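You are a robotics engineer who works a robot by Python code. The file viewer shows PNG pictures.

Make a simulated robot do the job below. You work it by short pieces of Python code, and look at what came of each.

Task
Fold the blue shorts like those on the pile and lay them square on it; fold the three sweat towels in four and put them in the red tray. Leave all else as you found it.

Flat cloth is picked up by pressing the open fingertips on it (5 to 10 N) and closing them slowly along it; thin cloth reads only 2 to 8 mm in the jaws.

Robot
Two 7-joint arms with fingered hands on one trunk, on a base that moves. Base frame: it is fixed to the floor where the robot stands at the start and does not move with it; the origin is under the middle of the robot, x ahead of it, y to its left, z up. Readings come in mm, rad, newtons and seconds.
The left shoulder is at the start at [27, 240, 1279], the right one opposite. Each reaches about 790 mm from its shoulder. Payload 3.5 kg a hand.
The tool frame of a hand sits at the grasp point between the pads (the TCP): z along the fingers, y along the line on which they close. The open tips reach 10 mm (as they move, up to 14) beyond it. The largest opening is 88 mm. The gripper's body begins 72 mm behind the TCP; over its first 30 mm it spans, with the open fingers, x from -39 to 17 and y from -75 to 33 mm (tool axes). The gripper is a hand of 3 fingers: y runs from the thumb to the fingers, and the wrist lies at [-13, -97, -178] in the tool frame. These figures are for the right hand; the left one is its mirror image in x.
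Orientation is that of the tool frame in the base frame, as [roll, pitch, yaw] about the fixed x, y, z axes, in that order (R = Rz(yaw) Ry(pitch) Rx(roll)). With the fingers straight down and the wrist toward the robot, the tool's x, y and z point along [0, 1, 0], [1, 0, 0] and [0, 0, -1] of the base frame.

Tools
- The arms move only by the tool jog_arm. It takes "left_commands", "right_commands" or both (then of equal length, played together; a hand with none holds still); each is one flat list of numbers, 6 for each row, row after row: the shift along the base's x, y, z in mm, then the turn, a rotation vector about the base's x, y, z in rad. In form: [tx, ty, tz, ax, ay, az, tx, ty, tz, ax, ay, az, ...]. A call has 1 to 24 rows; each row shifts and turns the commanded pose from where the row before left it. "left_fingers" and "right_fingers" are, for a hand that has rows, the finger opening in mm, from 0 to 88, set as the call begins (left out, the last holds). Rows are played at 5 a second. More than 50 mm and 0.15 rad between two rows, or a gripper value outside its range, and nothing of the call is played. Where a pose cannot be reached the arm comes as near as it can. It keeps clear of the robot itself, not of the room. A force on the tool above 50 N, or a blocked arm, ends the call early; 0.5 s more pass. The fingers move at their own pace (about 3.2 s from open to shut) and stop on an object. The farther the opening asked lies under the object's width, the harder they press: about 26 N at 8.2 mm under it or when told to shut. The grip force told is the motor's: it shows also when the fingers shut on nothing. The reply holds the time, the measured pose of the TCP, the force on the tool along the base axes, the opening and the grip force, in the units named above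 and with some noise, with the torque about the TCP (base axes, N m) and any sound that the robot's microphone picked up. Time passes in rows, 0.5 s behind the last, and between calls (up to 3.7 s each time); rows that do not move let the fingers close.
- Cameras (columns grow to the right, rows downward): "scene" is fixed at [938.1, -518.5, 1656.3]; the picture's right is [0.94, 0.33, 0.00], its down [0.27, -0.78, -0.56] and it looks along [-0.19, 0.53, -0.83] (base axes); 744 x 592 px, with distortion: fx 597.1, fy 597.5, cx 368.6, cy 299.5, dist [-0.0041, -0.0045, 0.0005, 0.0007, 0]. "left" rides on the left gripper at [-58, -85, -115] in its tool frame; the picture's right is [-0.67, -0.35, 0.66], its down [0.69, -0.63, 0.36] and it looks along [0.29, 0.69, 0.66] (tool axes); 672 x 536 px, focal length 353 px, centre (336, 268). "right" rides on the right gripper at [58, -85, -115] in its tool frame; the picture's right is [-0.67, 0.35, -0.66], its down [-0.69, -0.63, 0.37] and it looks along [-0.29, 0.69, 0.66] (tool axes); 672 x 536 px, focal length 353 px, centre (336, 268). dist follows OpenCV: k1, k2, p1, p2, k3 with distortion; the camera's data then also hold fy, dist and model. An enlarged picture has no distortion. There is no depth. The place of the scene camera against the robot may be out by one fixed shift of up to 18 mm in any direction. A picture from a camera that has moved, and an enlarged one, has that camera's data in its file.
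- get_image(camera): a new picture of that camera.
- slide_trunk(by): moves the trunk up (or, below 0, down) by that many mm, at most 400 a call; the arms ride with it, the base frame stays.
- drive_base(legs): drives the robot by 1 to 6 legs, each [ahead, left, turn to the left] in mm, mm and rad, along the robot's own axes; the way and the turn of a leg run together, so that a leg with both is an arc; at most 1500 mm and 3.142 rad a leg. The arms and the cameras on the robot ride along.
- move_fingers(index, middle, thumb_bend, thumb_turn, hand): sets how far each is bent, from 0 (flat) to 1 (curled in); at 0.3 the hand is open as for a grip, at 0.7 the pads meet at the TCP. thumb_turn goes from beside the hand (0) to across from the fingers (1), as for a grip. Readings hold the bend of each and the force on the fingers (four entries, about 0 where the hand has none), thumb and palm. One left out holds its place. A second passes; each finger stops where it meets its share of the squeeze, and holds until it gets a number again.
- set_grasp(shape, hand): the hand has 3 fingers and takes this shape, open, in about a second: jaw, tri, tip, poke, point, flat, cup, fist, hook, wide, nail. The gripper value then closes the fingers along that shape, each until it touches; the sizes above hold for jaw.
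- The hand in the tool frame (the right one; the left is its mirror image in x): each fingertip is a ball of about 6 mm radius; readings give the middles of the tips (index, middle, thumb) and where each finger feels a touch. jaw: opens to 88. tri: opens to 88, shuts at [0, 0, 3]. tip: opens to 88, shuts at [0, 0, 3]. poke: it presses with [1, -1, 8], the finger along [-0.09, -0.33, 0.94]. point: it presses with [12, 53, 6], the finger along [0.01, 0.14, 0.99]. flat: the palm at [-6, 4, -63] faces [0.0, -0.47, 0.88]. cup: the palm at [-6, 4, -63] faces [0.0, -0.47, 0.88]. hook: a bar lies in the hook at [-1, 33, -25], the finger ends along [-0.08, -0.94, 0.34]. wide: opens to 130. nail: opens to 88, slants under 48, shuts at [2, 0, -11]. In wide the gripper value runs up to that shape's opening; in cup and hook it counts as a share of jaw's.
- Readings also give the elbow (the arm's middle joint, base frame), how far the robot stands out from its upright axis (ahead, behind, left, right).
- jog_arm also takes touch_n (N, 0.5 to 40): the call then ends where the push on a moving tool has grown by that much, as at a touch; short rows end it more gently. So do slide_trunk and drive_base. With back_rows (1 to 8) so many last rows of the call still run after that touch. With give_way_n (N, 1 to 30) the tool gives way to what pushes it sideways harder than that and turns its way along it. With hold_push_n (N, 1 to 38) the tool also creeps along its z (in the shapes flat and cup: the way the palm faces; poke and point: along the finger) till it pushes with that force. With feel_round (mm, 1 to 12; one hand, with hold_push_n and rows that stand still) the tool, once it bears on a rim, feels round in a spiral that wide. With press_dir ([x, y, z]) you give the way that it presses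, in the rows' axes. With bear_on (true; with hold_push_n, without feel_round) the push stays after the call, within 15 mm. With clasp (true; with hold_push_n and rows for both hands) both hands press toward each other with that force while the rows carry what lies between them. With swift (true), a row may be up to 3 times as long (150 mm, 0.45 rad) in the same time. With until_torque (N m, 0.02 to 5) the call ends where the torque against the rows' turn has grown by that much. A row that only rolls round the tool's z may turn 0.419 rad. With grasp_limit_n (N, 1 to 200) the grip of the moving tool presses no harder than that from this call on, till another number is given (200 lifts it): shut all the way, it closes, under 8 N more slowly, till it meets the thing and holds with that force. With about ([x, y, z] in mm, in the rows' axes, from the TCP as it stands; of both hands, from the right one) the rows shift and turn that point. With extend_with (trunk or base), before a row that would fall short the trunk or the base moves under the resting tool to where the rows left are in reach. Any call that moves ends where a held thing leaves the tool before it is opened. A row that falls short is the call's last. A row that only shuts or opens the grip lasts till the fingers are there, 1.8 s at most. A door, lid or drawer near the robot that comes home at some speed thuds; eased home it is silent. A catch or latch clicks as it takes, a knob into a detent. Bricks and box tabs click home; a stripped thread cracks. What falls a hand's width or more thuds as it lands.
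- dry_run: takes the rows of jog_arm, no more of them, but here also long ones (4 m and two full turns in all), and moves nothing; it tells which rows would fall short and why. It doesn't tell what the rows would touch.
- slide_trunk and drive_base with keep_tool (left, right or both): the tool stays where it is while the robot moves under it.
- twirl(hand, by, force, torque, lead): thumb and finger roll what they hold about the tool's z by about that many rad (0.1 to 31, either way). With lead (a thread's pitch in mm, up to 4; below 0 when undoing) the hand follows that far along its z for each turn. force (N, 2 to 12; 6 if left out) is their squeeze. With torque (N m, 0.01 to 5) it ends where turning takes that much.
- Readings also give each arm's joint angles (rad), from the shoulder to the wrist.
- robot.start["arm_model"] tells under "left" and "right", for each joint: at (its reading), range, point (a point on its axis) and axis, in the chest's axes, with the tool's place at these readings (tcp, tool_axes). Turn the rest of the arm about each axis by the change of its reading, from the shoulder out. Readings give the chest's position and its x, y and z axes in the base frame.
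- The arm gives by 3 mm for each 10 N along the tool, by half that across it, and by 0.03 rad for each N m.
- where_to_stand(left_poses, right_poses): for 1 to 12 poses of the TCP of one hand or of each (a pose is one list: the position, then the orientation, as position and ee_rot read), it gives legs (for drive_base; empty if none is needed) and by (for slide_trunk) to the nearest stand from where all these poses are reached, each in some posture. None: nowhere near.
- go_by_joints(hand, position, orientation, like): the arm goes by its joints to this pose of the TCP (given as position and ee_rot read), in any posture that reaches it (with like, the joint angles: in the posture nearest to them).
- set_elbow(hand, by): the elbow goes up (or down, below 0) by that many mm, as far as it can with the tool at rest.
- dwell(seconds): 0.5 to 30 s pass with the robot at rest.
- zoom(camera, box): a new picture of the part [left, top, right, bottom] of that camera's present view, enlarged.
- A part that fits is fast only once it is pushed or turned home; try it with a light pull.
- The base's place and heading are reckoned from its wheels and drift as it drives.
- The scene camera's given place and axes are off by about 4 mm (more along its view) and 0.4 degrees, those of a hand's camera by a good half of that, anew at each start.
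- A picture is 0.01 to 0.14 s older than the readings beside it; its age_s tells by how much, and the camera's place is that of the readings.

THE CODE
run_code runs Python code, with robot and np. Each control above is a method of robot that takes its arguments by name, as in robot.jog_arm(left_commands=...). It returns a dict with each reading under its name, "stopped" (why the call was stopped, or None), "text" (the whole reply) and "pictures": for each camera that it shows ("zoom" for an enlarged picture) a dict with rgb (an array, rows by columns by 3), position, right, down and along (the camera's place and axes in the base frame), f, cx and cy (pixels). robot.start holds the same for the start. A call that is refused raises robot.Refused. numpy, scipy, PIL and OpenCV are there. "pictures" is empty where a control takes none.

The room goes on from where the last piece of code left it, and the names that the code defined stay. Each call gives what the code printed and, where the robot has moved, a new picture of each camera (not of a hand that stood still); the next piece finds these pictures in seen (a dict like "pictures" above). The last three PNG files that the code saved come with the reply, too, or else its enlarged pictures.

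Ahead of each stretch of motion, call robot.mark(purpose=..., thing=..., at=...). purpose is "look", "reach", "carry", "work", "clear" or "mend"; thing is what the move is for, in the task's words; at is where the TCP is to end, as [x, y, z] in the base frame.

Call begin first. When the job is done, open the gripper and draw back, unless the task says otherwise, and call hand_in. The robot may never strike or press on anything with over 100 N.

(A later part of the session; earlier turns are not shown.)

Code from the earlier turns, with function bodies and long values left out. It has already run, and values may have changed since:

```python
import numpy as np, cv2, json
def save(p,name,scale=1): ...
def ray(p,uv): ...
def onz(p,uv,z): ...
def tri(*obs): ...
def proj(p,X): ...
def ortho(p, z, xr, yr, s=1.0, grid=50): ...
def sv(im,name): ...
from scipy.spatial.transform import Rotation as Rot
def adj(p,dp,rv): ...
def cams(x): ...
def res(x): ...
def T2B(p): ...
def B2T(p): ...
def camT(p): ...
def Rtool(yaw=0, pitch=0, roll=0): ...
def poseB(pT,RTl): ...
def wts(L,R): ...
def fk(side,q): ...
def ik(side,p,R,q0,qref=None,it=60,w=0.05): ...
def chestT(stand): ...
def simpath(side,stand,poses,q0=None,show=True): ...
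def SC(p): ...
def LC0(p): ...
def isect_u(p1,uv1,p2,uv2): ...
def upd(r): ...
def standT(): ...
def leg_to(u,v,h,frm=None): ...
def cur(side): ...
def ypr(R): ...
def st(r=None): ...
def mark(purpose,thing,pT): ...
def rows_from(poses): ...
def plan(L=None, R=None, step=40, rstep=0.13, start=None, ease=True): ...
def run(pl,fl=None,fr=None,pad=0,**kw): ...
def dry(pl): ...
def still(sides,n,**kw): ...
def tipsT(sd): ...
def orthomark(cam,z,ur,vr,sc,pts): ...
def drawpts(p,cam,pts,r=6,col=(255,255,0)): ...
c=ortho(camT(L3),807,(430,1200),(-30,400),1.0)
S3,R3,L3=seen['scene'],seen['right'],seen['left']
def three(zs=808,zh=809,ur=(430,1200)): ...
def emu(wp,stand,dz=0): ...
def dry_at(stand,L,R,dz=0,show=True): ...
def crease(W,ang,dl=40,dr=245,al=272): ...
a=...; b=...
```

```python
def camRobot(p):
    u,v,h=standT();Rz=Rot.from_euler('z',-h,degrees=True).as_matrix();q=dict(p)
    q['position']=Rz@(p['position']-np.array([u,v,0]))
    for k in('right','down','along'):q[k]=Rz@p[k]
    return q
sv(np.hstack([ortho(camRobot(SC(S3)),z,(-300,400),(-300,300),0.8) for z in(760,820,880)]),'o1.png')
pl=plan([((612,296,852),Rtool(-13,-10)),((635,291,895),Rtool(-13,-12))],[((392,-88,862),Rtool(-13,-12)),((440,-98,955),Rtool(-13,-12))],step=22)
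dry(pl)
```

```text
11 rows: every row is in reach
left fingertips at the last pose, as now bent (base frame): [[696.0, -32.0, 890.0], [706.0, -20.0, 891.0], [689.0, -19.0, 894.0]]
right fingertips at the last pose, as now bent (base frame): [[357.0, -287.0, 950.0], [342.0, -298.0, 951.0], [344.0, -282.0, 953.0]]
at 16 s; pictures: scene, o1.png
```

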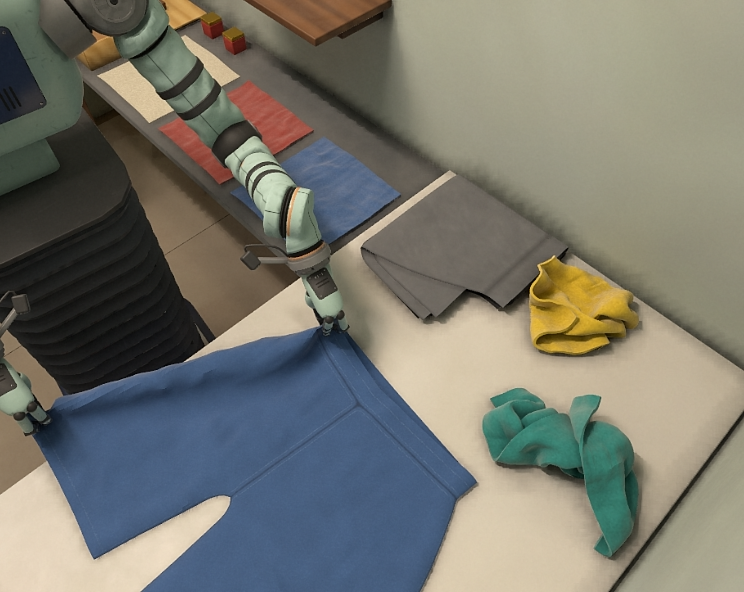

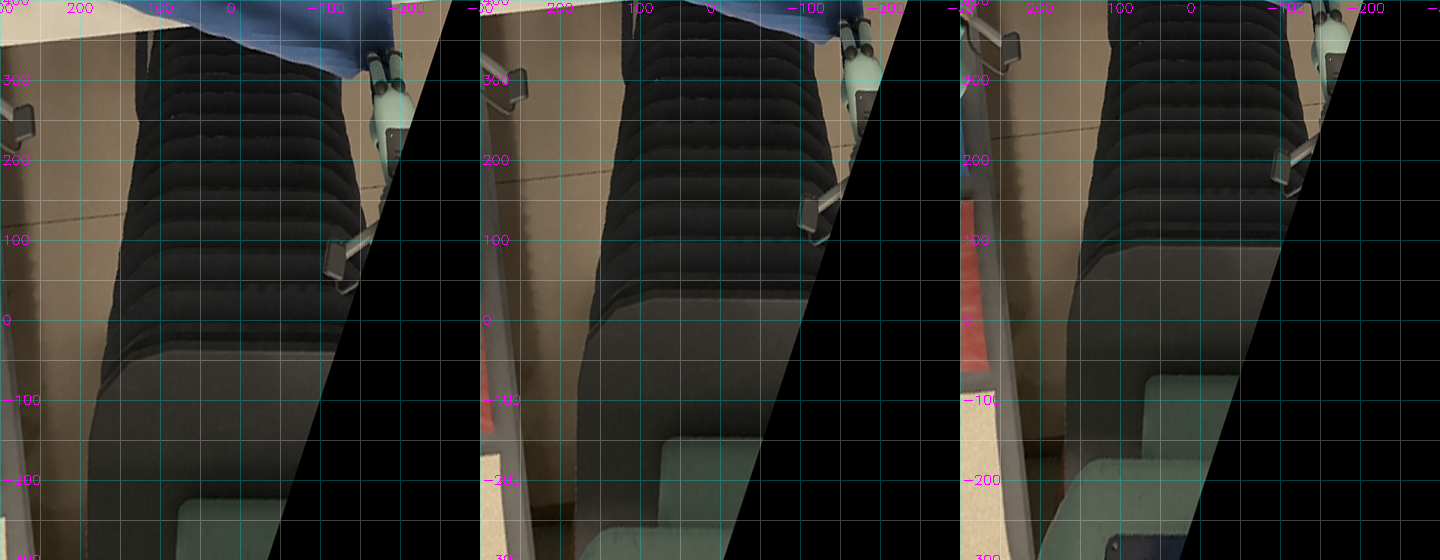

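```python
mark('work','blue shorts',(635,291,895))
r=run(pl);st(r)
```

```text
stopped: None t 20.4
stand [123.6  48.4  -6. ] chest [ 122.   46. 1207.]
left [634.2 291.3 894.9] [-12.8 -12.1  -0.1] F [ 0.2 -1.3 -0.7] gap 0.0 grip 26.3 ff [0.0, 0.0, 0.1, 0.0, 0.0, 0.0] elb [333. 393. 963.] q [ 0.42  0.48  0.02  1.83  1.2  -2.08  0.82]
right [440.  -98.4 954.2] [-12.7 -11.6   0.1] F [-0.   0.4 -1. ] gap 0.0 grip 26.0 ff [0.1, 0.0, 0.0, 0.0, 0.1, 0.1] elb [ 373. -385. 1133.] q [ 1.12  0.86 -1.19  2.45  1.64 -2.23  2.61]
at 21 s; pictures: scene, right, left
```

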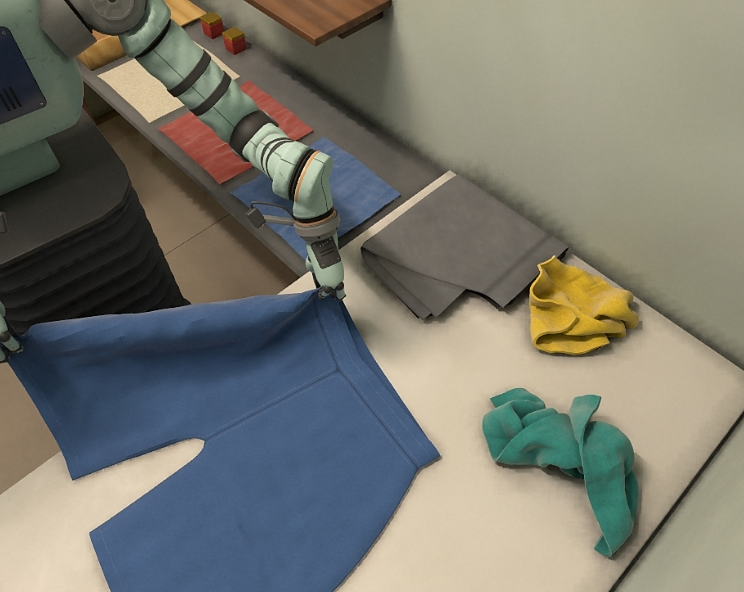

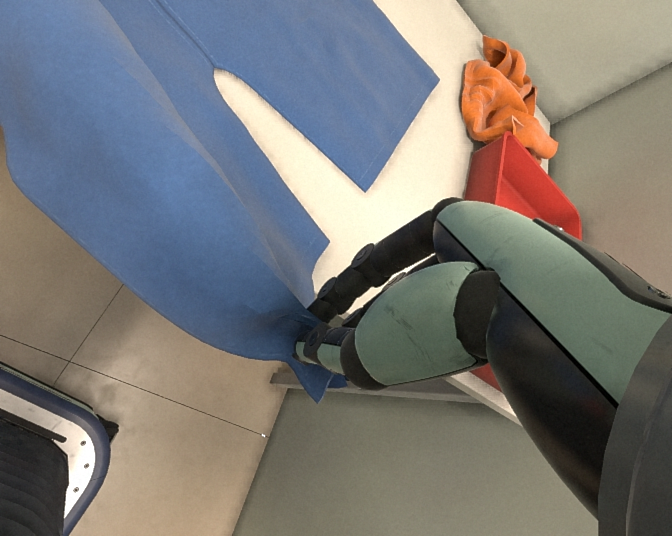

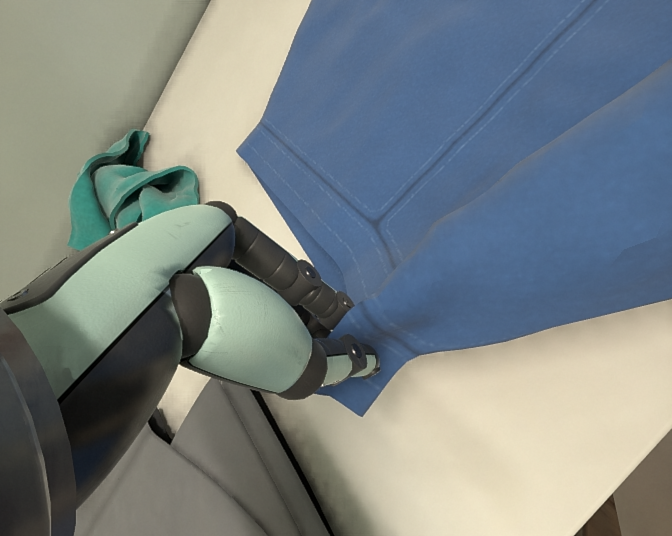

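```python
three()
```

```text
at 21 s; pictures: o1.png
```

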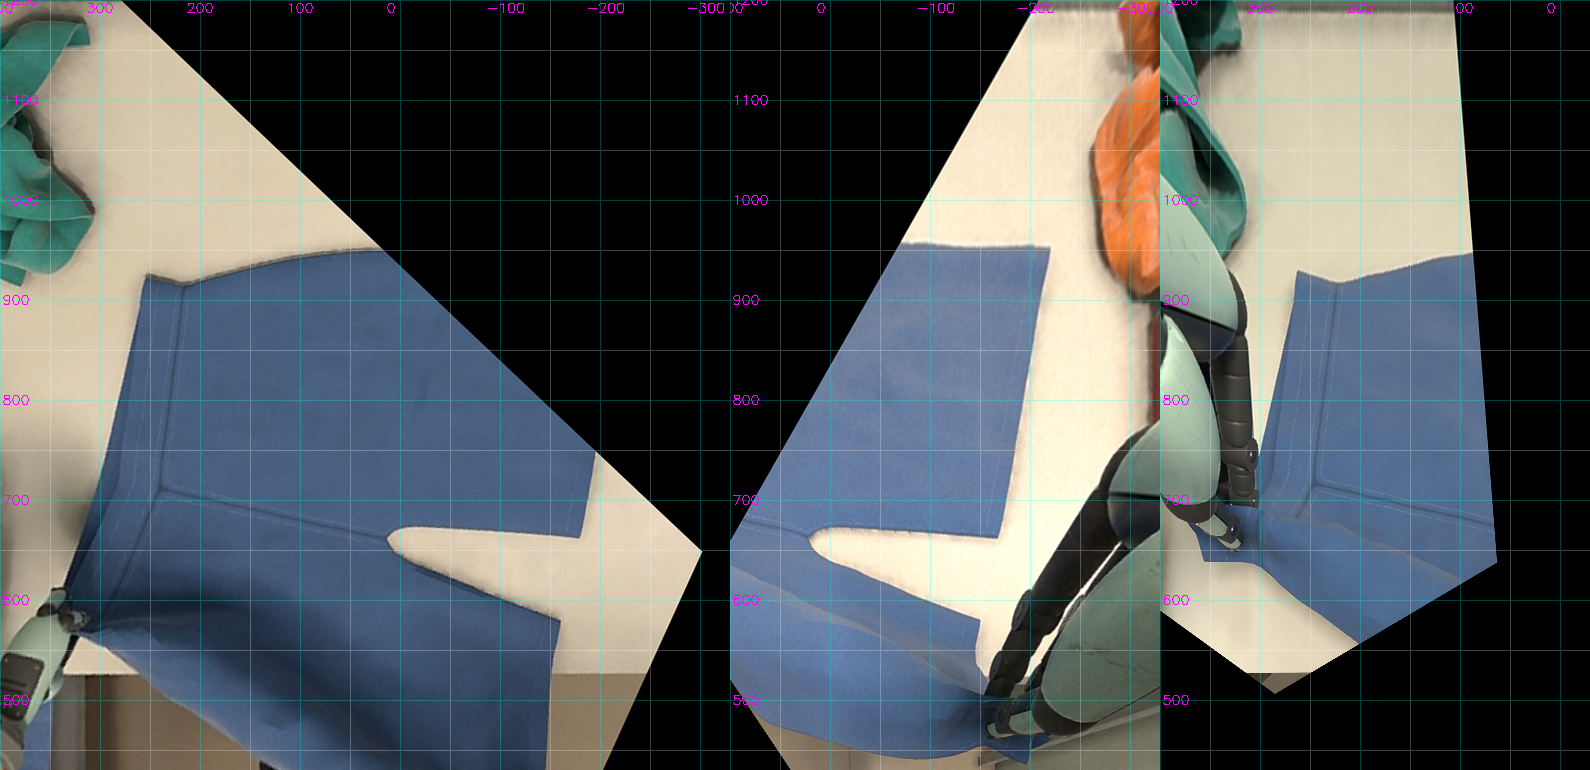

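```python
pl=plan([((628,292,892),Rtool(-13,-14))],[((522,-126,985),Rtool(-13,-14))],step=25)
mark('work','blue shorts',(810,250,892))
r=run(pl);st(r)
u0,v0,h0=standT()
r=robot.drive_base(legs=[leg_to(u0+186*0.974,v0-186*0.225,h0)]);st(r)
```

```text
stopped: None t 21.9
stand [123.6  48.4  -6. ] chest [ 122.   46. 1207.]
left [628.4 291.6 892. ] [-12.9 -13.9  -0.3] F [ 0.1 -2.4 -0.2] gap 0.0 grip 25.6 ff [0.1, 0.1, 0.0, 0.1, 0.0, 0.0] elb [332. 394. 963.] q [ 0.42  0.48  0.01  1.83  1.23 -2.12  0.85]
right [ 522.4 -126.   985.2] [-13.1 -14.3  -0.1] F [-0.1  1.7 -1.8] gap 0.0 grip 26.2 ff [0.0, 0.1, 0.0, 0.0, 0.1, 0.0] elb [ 370. -394. 1148.] q [ 1.13  0.91 -1.    2.17  1.71 -2.09  2.21]
stopped: None t 24.3
stand [301.6   2.8  -6.4] chest [ 299.    4. 1207.]
left [805.4 249.8 891.9] [-12.9 -13.9  -0.3] F [-0.8 -1.7 -0.1] gap 0.0 grip 26.2 ff [0.0, 0.1, 0.0, 0.1, 0.0, 0.0] elb [509. 352. 963.] q [ 0.41  0.48  0.01  1.83  1.23 -2.12  0.85]
right [ 698.6 -167.8  984.8] [-13.1 -14.2  -0.1] F [ 0.1  1.8 -1.8] gap 0.0 grip 25.3 ff [0.0, 0.1, 0.0, 0.1, 0.0, 0.0] elb [ 546. -436. 1148.] q [ 1.13  0.91 -1.    2.18  1.7  -2.09  2.21]
at 25 s; pictures: scene, right, left
```

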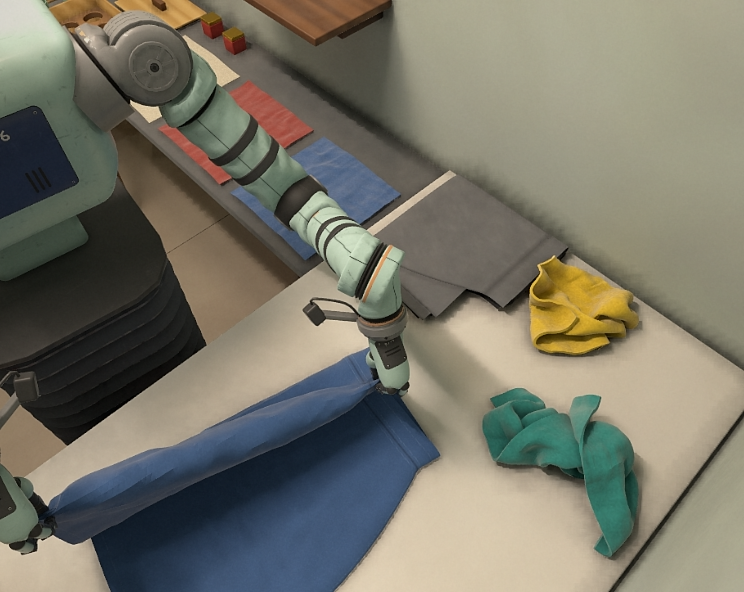

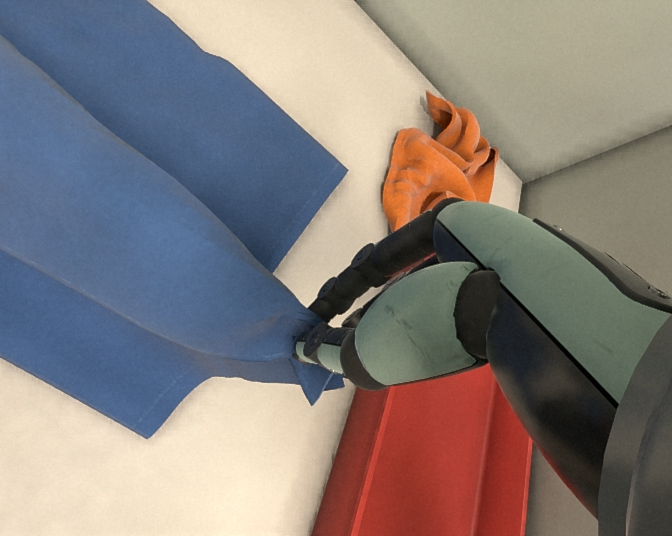

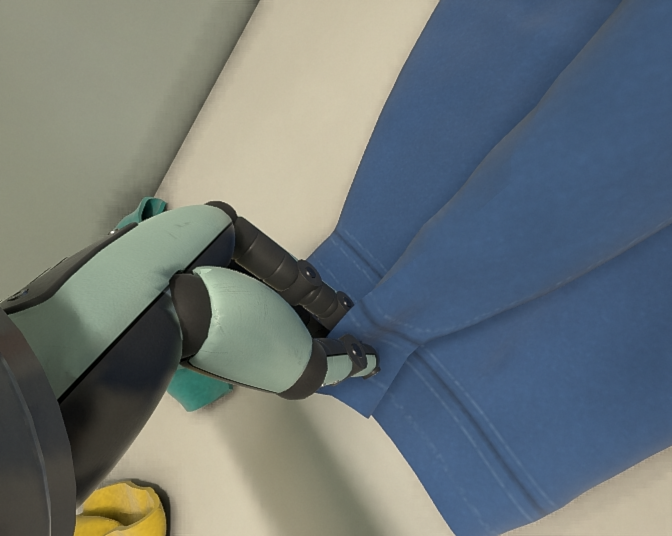

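```python
three()
```

```text
at 25 s; pictures: o1.png
```

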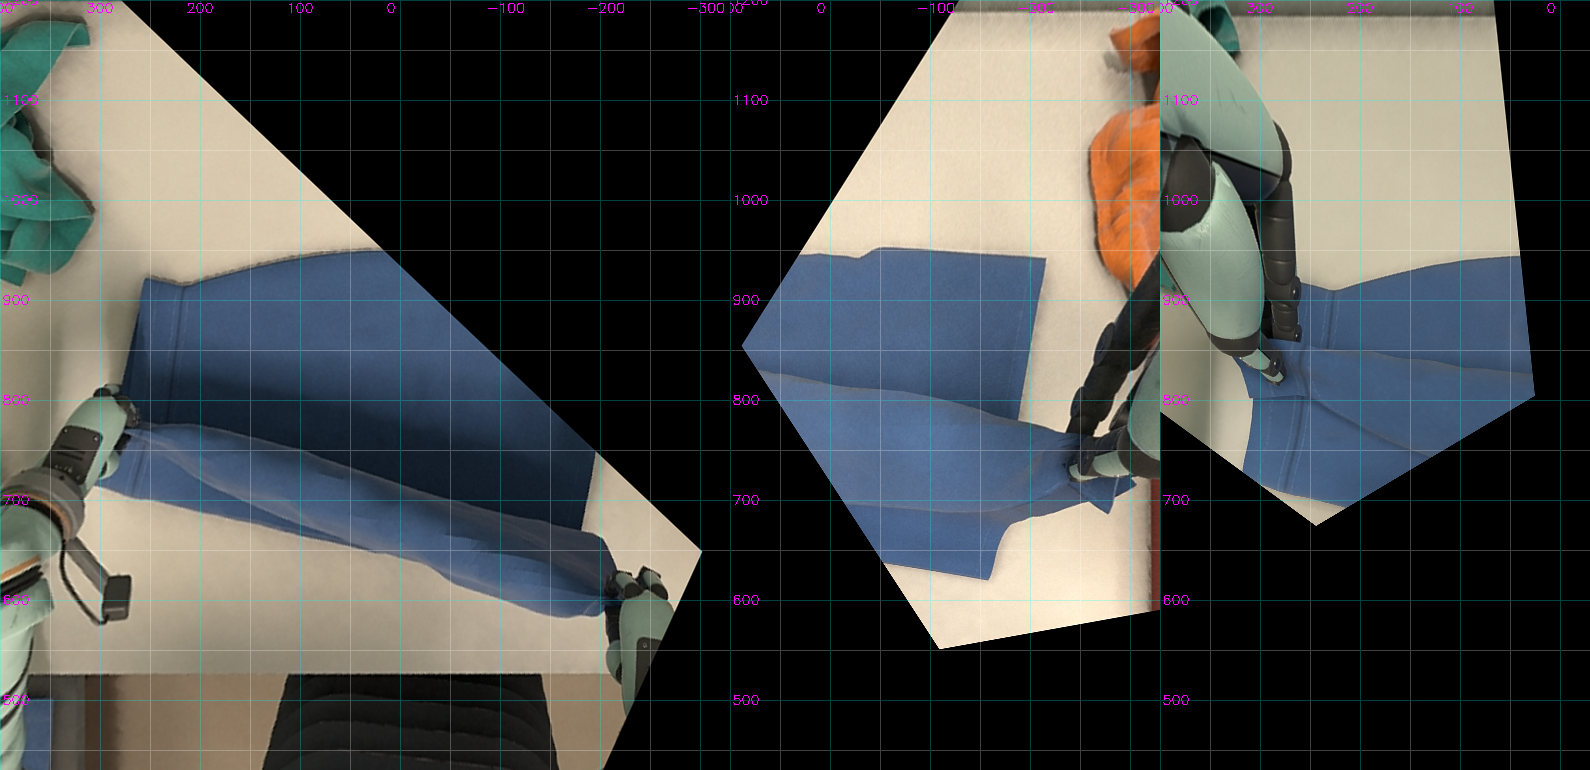

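```python
u0,v0,h0=standT()
mark('work','blue shorts',(843,251,838))
r=robot.drive_base(legs=[leg_to(u0+44,v0-6,h0)],keep_tool='left');st(r)
pl=plan([((828,251,868),Rtool(-12,-26)),((843,251,838),Rtool(-12,-36))],[((820,-174,915),Rtool(-11,-24)),((870,-177,842),Rtool(-10,-32))],step=25)
dry(pl)
```

```text
stopped: None t 26.1
stand [344.9  -4.   -6.2] chest [ 3.440e+02 -1.000e+00  1.207e+03]
left [805.5 250.  891.9] [-12.9 -13.9  -0.2] F [ 0.3 -1.5 -0.7] gap 0.0 grip 25.9 ff [0.1, 0.1, 0.0, 0.0, 0.0, 0.0] elb [516. 361. 953.] q [ 0.29  0.5   0.03  2.    1.29 -2.18  0.93]
right [ 742.3 -173.3  984.5] [-13.2 -14.3  -0.1] F [ 1.1  0.9 -0.7] gap 0.0 grip 25.9 ff [0.0, 0.0, 0.1, 0.1, 0.0, 0.0] elb [ 590. -442. 1148.] q [ 1.13  0.91 -1.    2.18  1.7  -2.09  2.22]
9 rows: every row is in reach
left fingertips at the last pose, as now bent (base frame): [[861.0, -161.0, 833.0], [871.0, -148.0, 835.0], [856.0, -150.0, 842.0]]
right fingertips at the last pose, as now bent (base frame): [[702.0, -550.0, 836.0], [689.0, -561.0, 840.0], [691.0, -547.0, 844.0]]
at 27 s; pictures: scene, right
```

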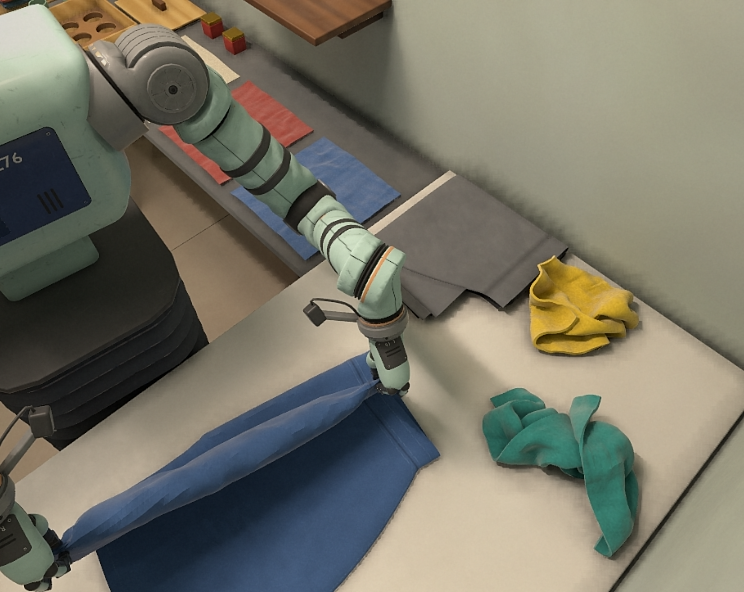

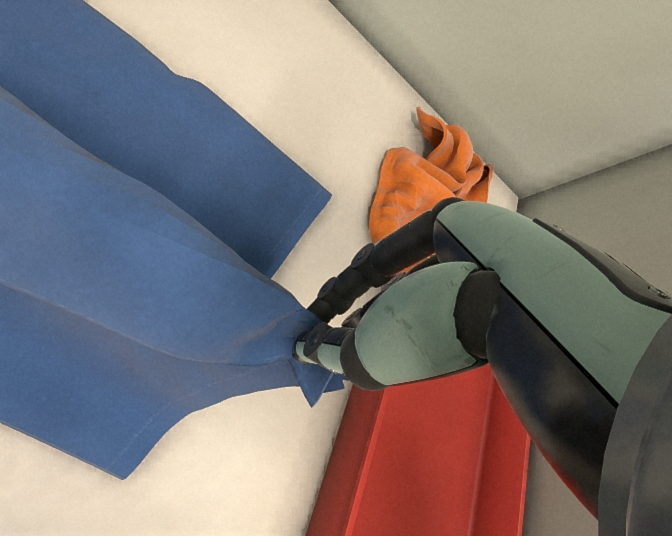

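```python
r=run(pl);st(r)
```

```text
stopped: None t 29.7
stand [344.5  -4.   -6.2] chest [ 3.420e+02 -1.000e+00  1.207e+03]
left [842.1 251.  838.4] [-11.8 -35.9   0. ] F [-0.3 -0.8  0. ] gap 0.0 grip 25.9 ff [0.0, 0.0, 0.1, 0.1, 0.2, 0.0] elb [595. 331. 985.] q [ 0.57  0.48 -0.11  1.43  1.39 -2.32  0.96]
right [ 868.7 -176.8  843.6] [-10.3 -31.8  -0.2] F [-0.7  0.1 -0.5] gap 0.0 grip 25.3 ff [0.0, 0.0, 0.1, 0.1, 0.1, 0.0] elb [ 627. -333. 1081.] q [ 1.09  0.46 -0.95  1.08  1.53 -1.73  1.33]
at 30 s; pictures: scene, right, left
```

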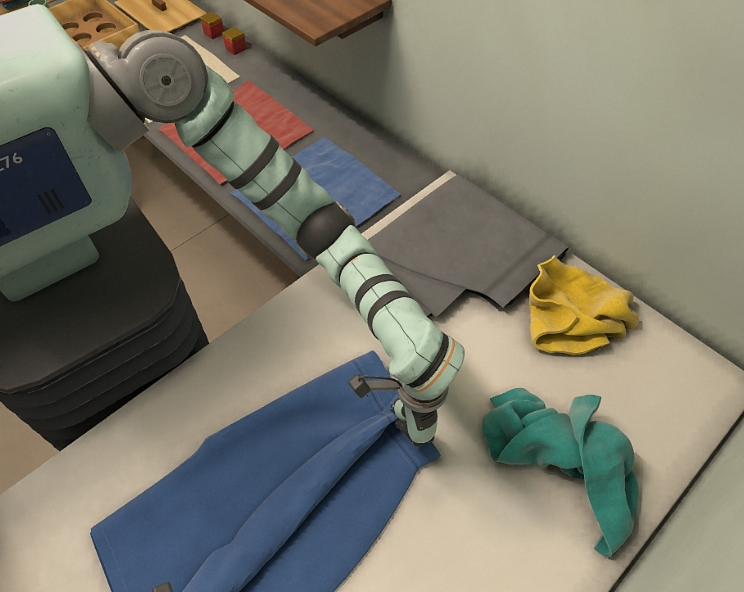

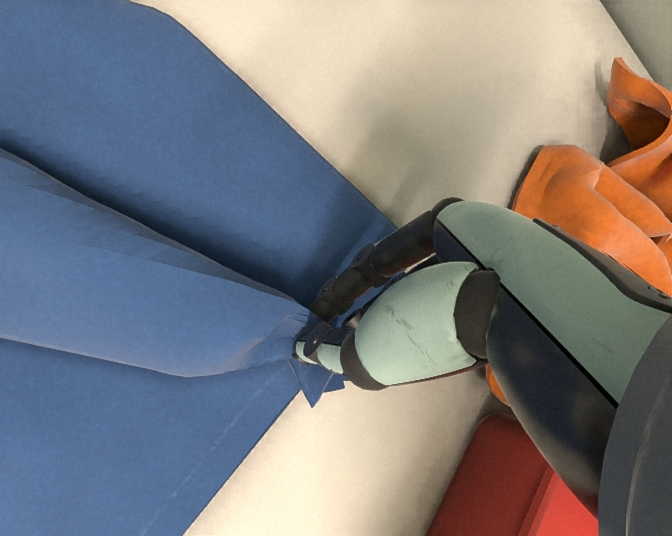

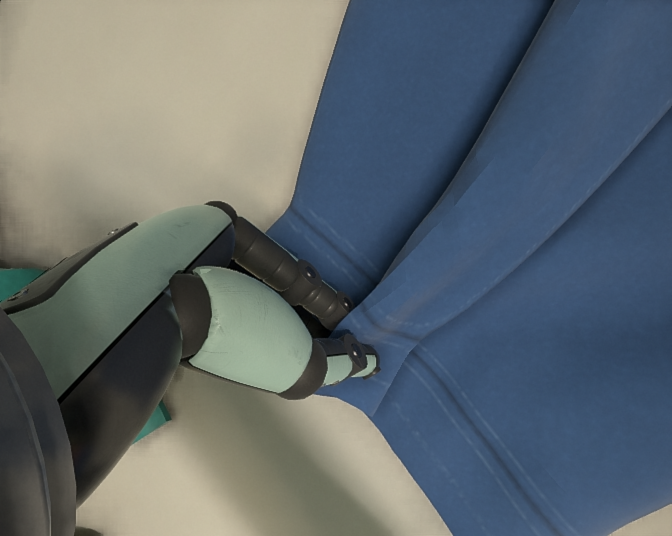

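```python
sv(ortho(SC(seen['scene']),812,(550,1000),(-280,350),2.0),'o1.png')
z=robot.zoom(camera='scene',box=[70,330,470,592]);save(z['pictures']['zoom'],'z1.png',1.6)
```

```text
at 30 s; pictures: o1.png, z1.png
```

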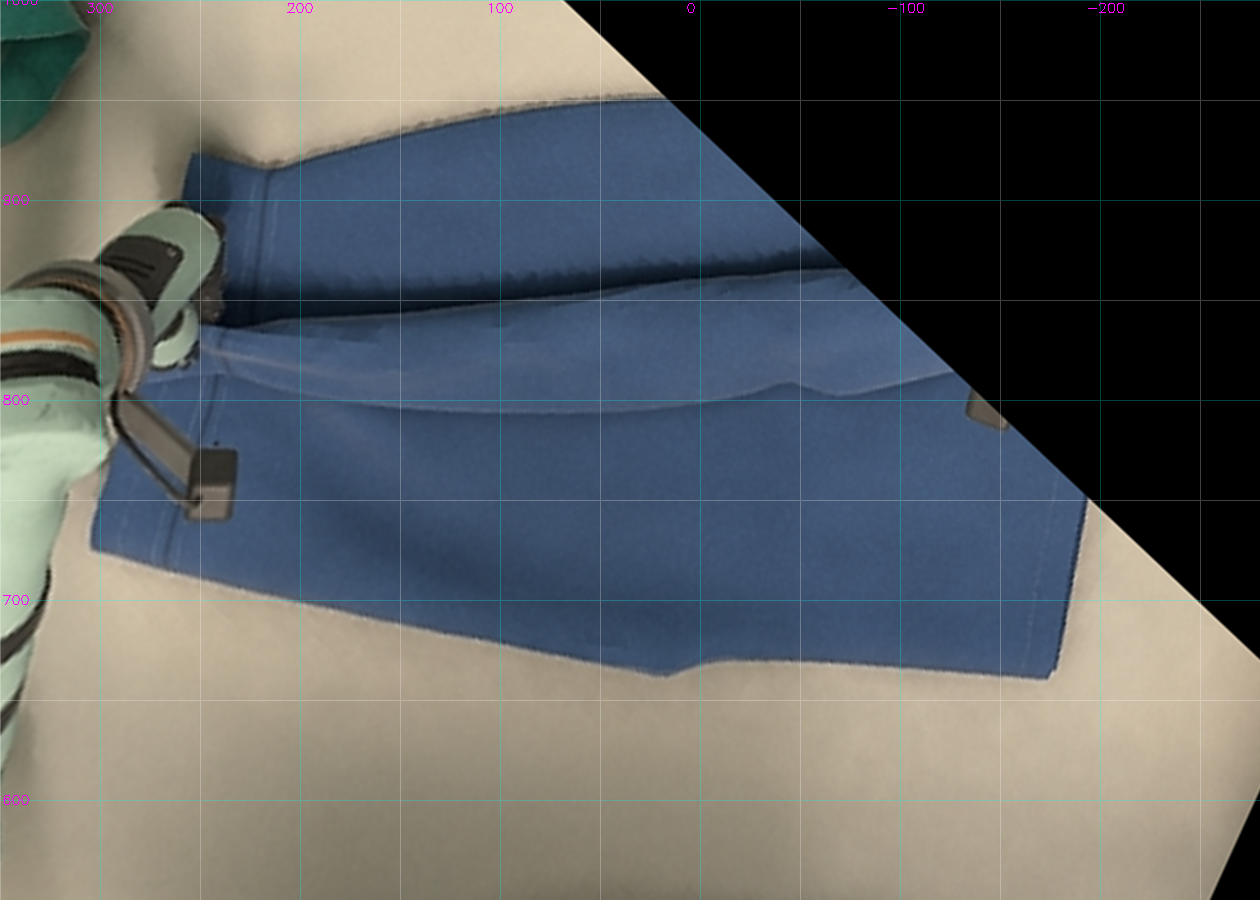

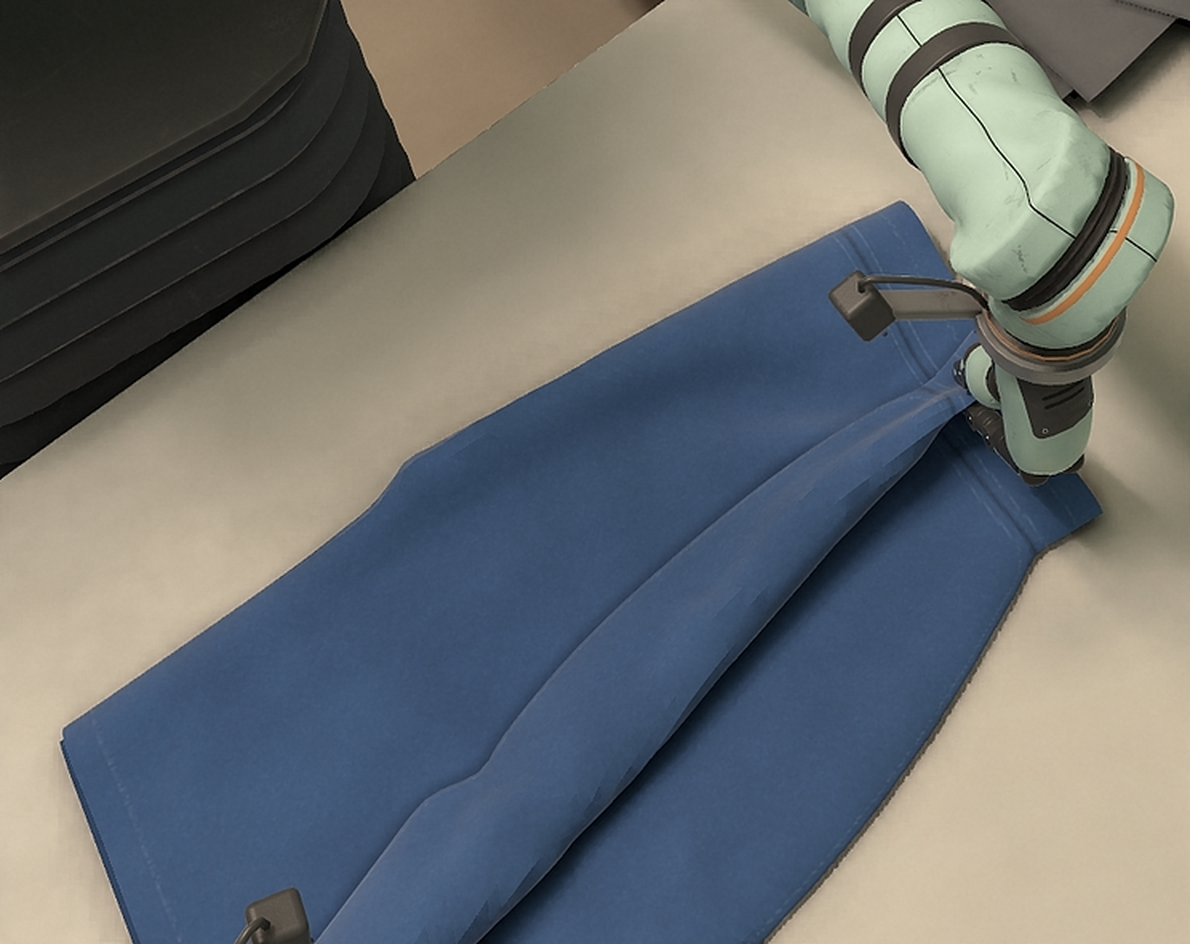

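```python
pl=plan([((846,250,832),Rtool(-12,-35)),((885,242,828),Rtool(-12,-24)),((935,232,830),Rtool(-12,-10))],
        [((873,-178,834),Rtool(-10,-31)),((912,-185,829),Rtool(-10,-19)),((960,-193,831),Rtool(-10,-5))],step=11,ease=False)
for sd in pl: pl[sd]=[pl[sd][0]]*2+pl[sd]
dry(pl)
mark('work','blue shorts',(935,232,830))
r=run(pl,15,15);st(r)
```

```text
12 rows: every row is in reach
left fingertips at the last pose, as now bent (base frame): [[937.0, -221.0, 826.0], [947.0, -208.0, 827.0], [930.0, -209.0, 829.0]]
right fingertips at the last pose, as now bent (base frame): [[778.0, -607.0, 827.0], [764.0, -618.0, 828.0], [766.0, -602.0, 829.0]]
stopped: None t 33.2
stand [344.5  -4.   -6.2] chest [ 3.420e+02 -1.000e+00  1.207e+03]
left [935.1 232.1 830.1] [-12.3 -10.1  -0. ] F [ 0.8 -0.3 -0.6] gap 15.9 grip 0.0 ff [0.0, 0.0, 0.1, 0.0, 0.0, 0.0] elb [596. 328. 985.] q [ 0.58  0.48 -0.13  1.36  0.96 -1.58  0.55]
right [ 960.4 -192.3  830.4] [-9.6 -5.2  0.1] F [-0.1  0.  -0.3] gap 14.5 grip 0.2 ff [0.0, 0.1, 0.0, 0.0, 0.0, 0.1] elb [ 626. -324. 1075.] q [ 1.08  0.43 -1.    0.99  0.98 -1.22  1.23]
at 33 s; pictures: scene, right, left
```

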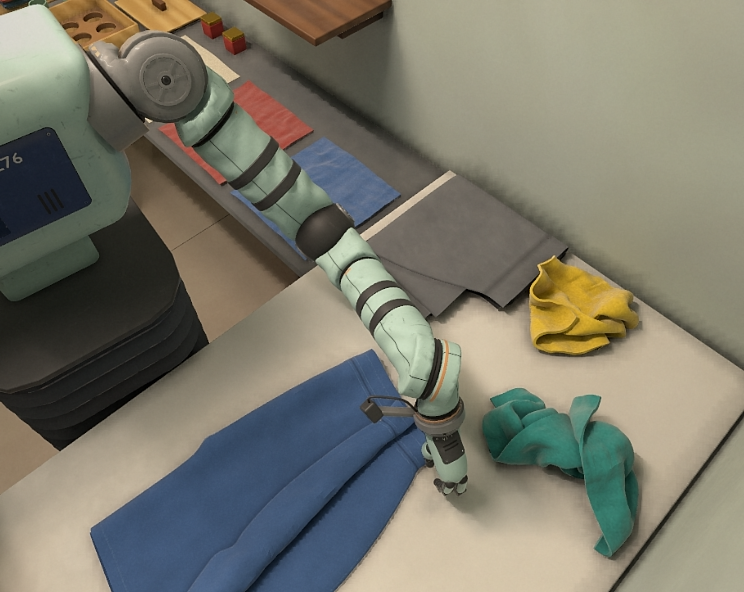

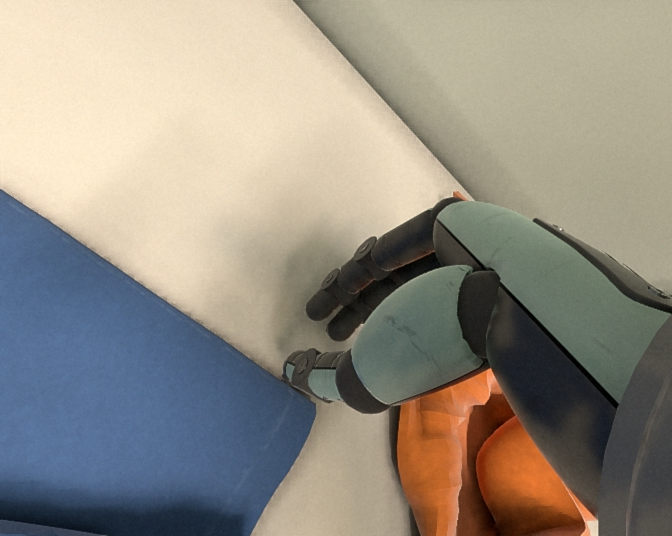

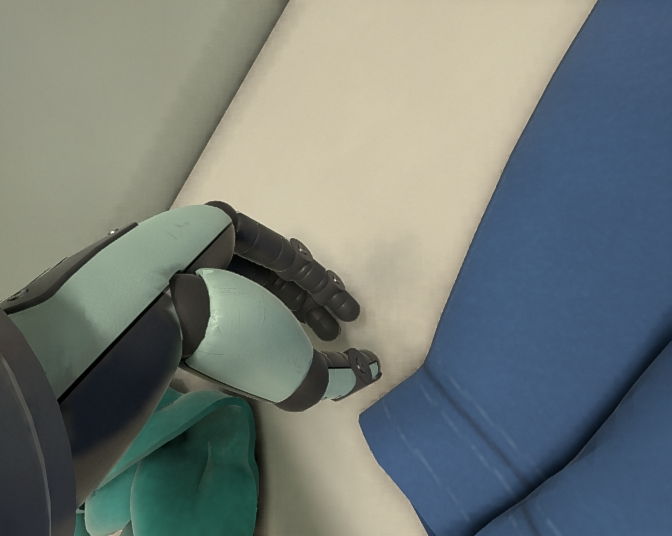

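```python
sv(ortho(SC(seen['scene']),814,(550,1000),(-280,350),2.0),'o1.png')
z=robot.zoom(camera='scene',box=[170,370,470,592]);save(z['pictures']['zoom'],'z1.png',1.6)
z=robot.zoom(camera='scene',box=[330,380,450,480]);save(z['pictures']['zoom'],'z2.png',1.3)
```

```text
at 33 s; pictures: o1.png, z1.png, z2.png
```

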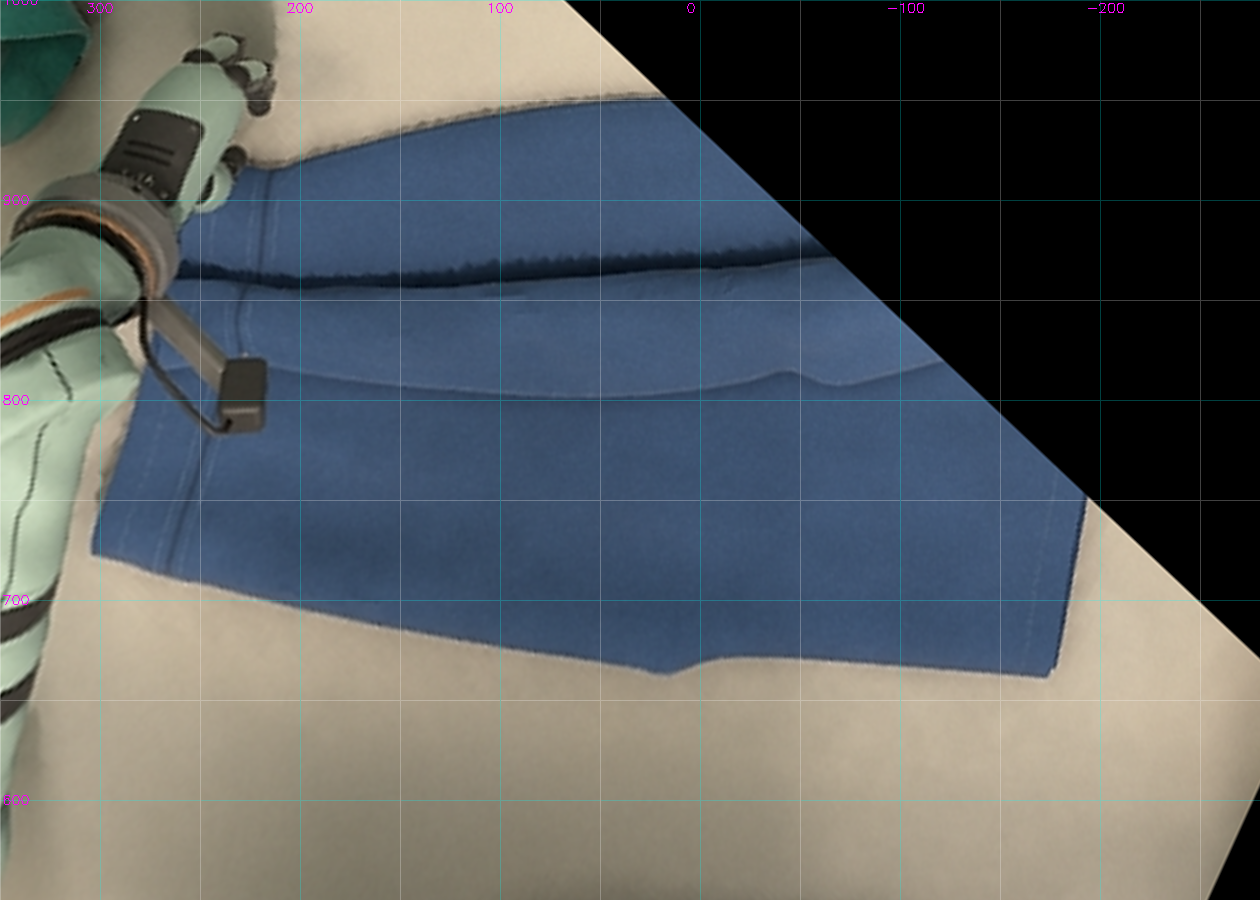

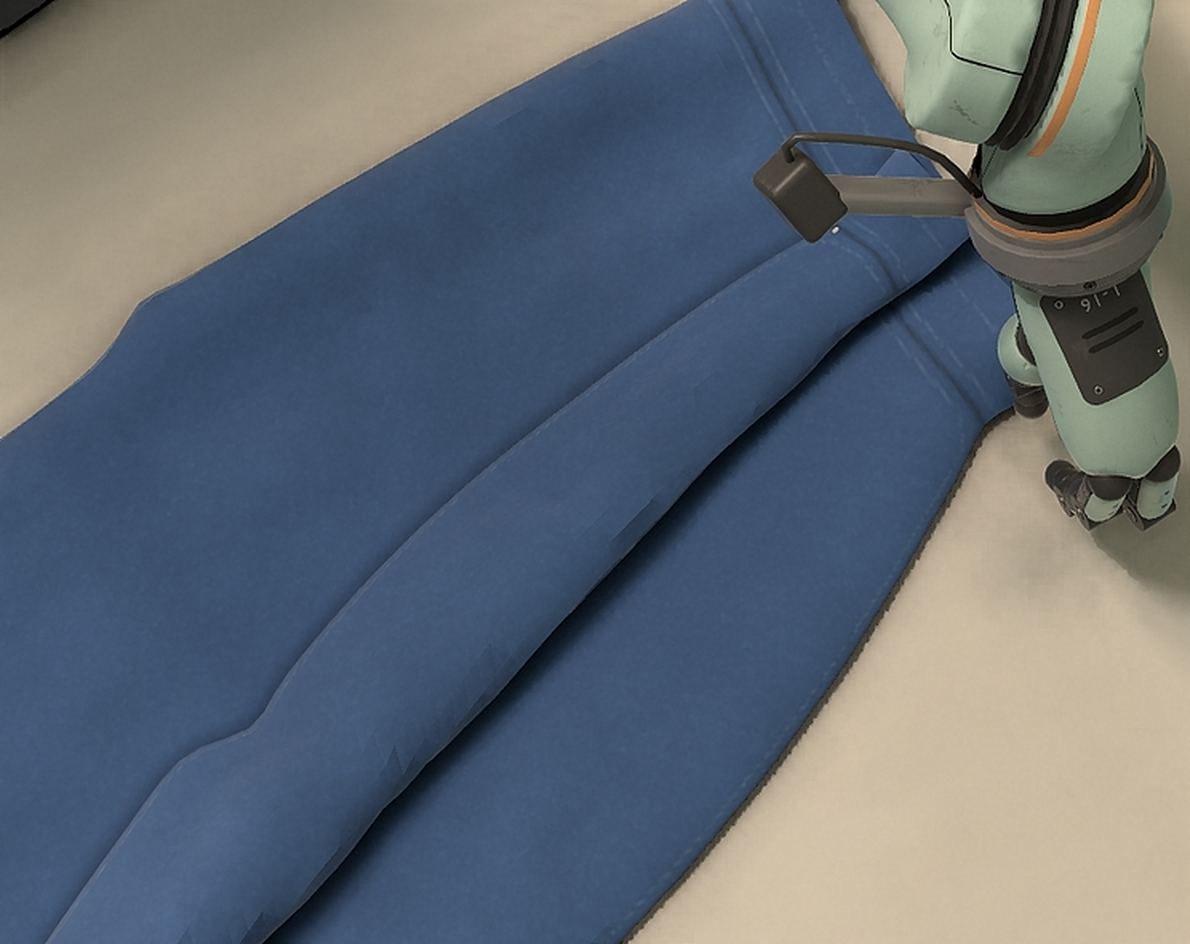

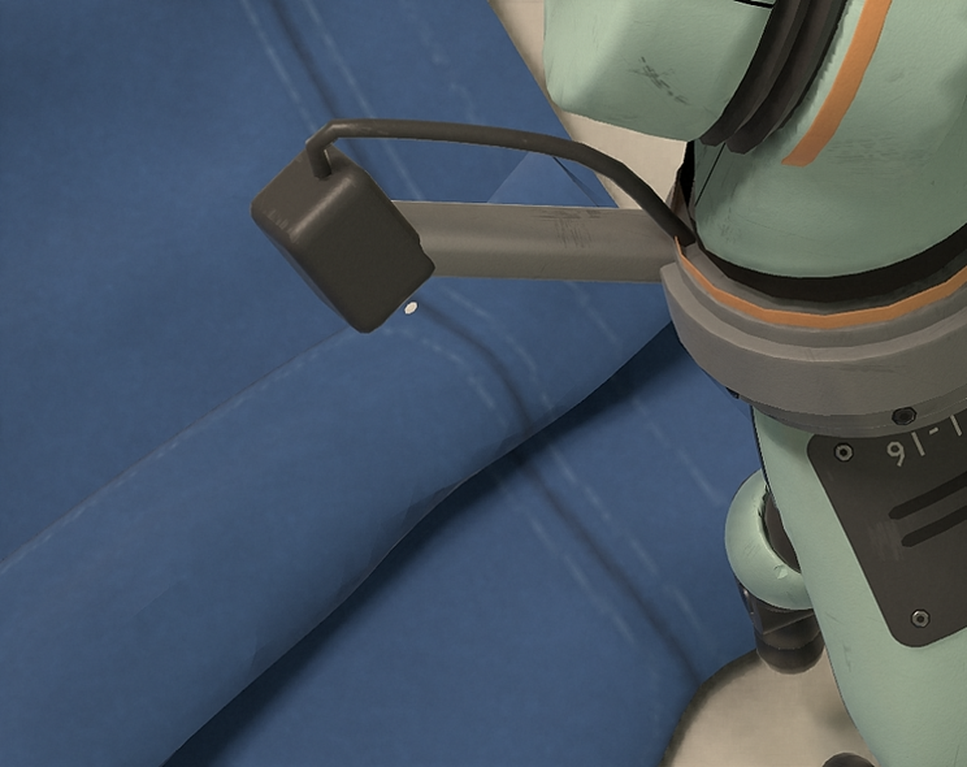

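```python
def tcp_for(tip,Rm,off): return np.array(tip,float)-Rm@np.array(off,float)
Rs=Rtool(-10,22);TH_OFF=(0,-31,3)
pL=tcp_for((812,160,845),Rs,TH_OFF);pR=tcp_for((817,-85,845),Rs,TH_OFF)
pl=plan([((915,218,866),Rtool(-11,0)),(pL+[8,4,12],Rtool(-10,19)),(pL,Rs)],[((935,-172,866),Rtool(-10,3)),(pR+[8,-4,12],Rtool(-10,19)),(pR,Rs)],step=30)
dry(pl)
mark('mend','blue shorts',pL)
r=run(pl,50,50);st(r)
```

```text
7 rows: every row is in reach
left fingertips at the last pose, as now bent (base frame): [[827.0, -254.0, 862.0], [835.0, -242.0, 861.0], [809.0, -234.0, 851.0]]
right fingertips at the last pose, as now bent (base frame): [[726.0, -467.0, 862.0], [718.0, -478.0, 862.0], [702.0, -455.0, 851.0]]
stopped: None t 35.7
stand [344.5  -4.   -6.2] chest [ 3.410e+02 -1.000e+00  1.207e+03]
left [838.8 154.9 859.3] [-9.7 22.   0.1] F [ 0.7 -0.7  0.2] gap 49.6 grip 0.0 ff [0.0, 0.0, 0.0, 0.0, 0.0, 0.0] elb [438. 322. 918.] q [ 0.06  0.33 -0.24  2.05  0.28 -1.11  0.7 ]
right [844.3 -91.2 859. ] [-10.   22.1   0.2] F [-0.7 -0.6  0.5] gap 50.2 grip 0.0 ff [0.1, 0.0, 0.0, 0.0, 0.1, 0.1] elb [ 564. -337. 1001.] q [ 0.79  0.42 -1.14  1.74  0.31 -1.71  1.97]
at 36 s; pictures: scene, right, left
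```

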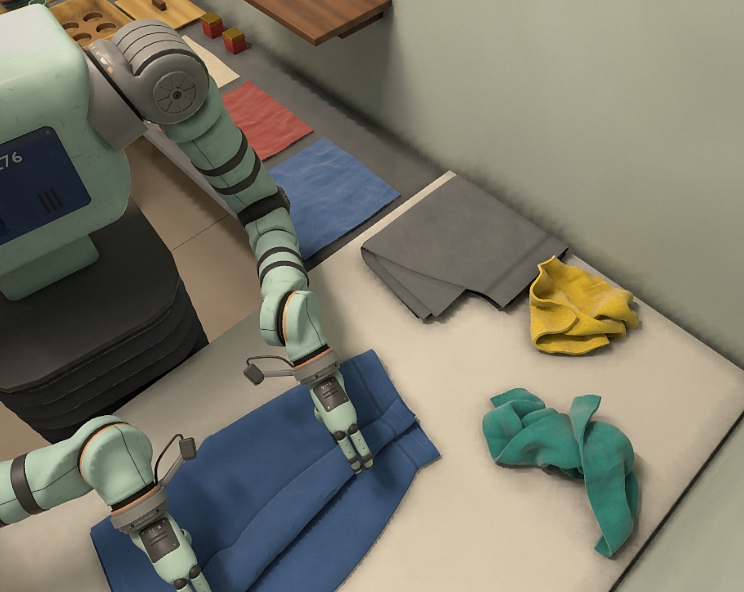

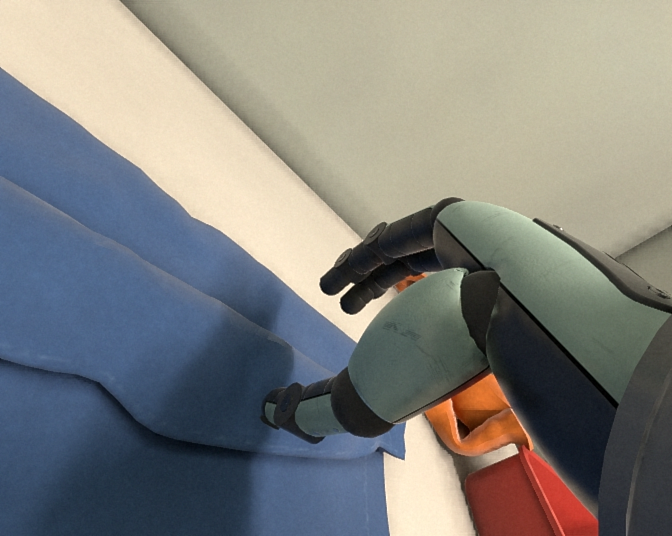

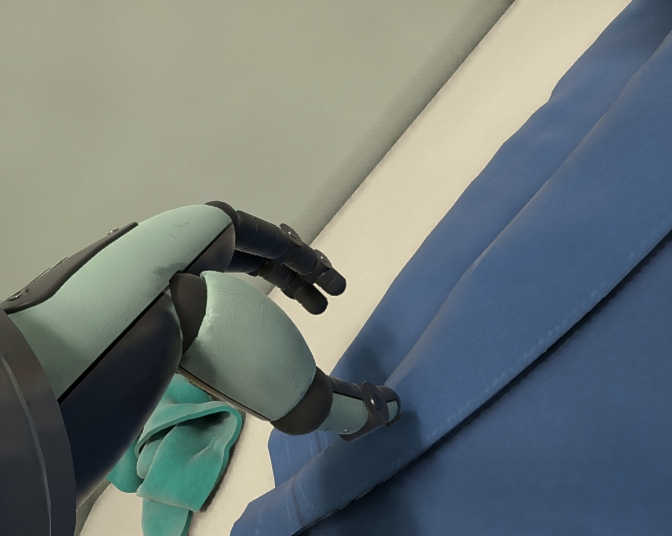

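```python
OFF=np.array([-3.,10.,0.])   # odometry minus scene frame
def SO(p):
    q=SC(p);q['position']=q['position']+OFF;return q
Sx,Rx,Lx=SO(seen['scene']),camT(seen['right']),camT(seen['left'])
z=robot.zoom(camera='scene',box=[170,390,450,592]);Zs=SO(z['pictures']['zoom']);save(Zs,'z1.png')
sv(np.hstack([orthomark(Lx,z_,(740,960),(50,300),2,tipsT('left')) for z_ in(815,825)]),'o1.png')
sv(np.hstack([orthomark(Rx,z_,(740,960),(-230,20),2,tipsT('right')) for z_ in(815,825)]),'o2.png')
print(tri((Sx,(232,541)),(Rx,(99,381))))
print(tri((Sx,(404,408)),(Lx,(300,536))))
```

```text
(array([808.8, -31.8, 820.2]), [0.3, 0.3])
(array([834.9, 271.2, 804.5]), [10.9, 10.9])
at 36 s; pictures: z1.png, o1.png, o2.png
```

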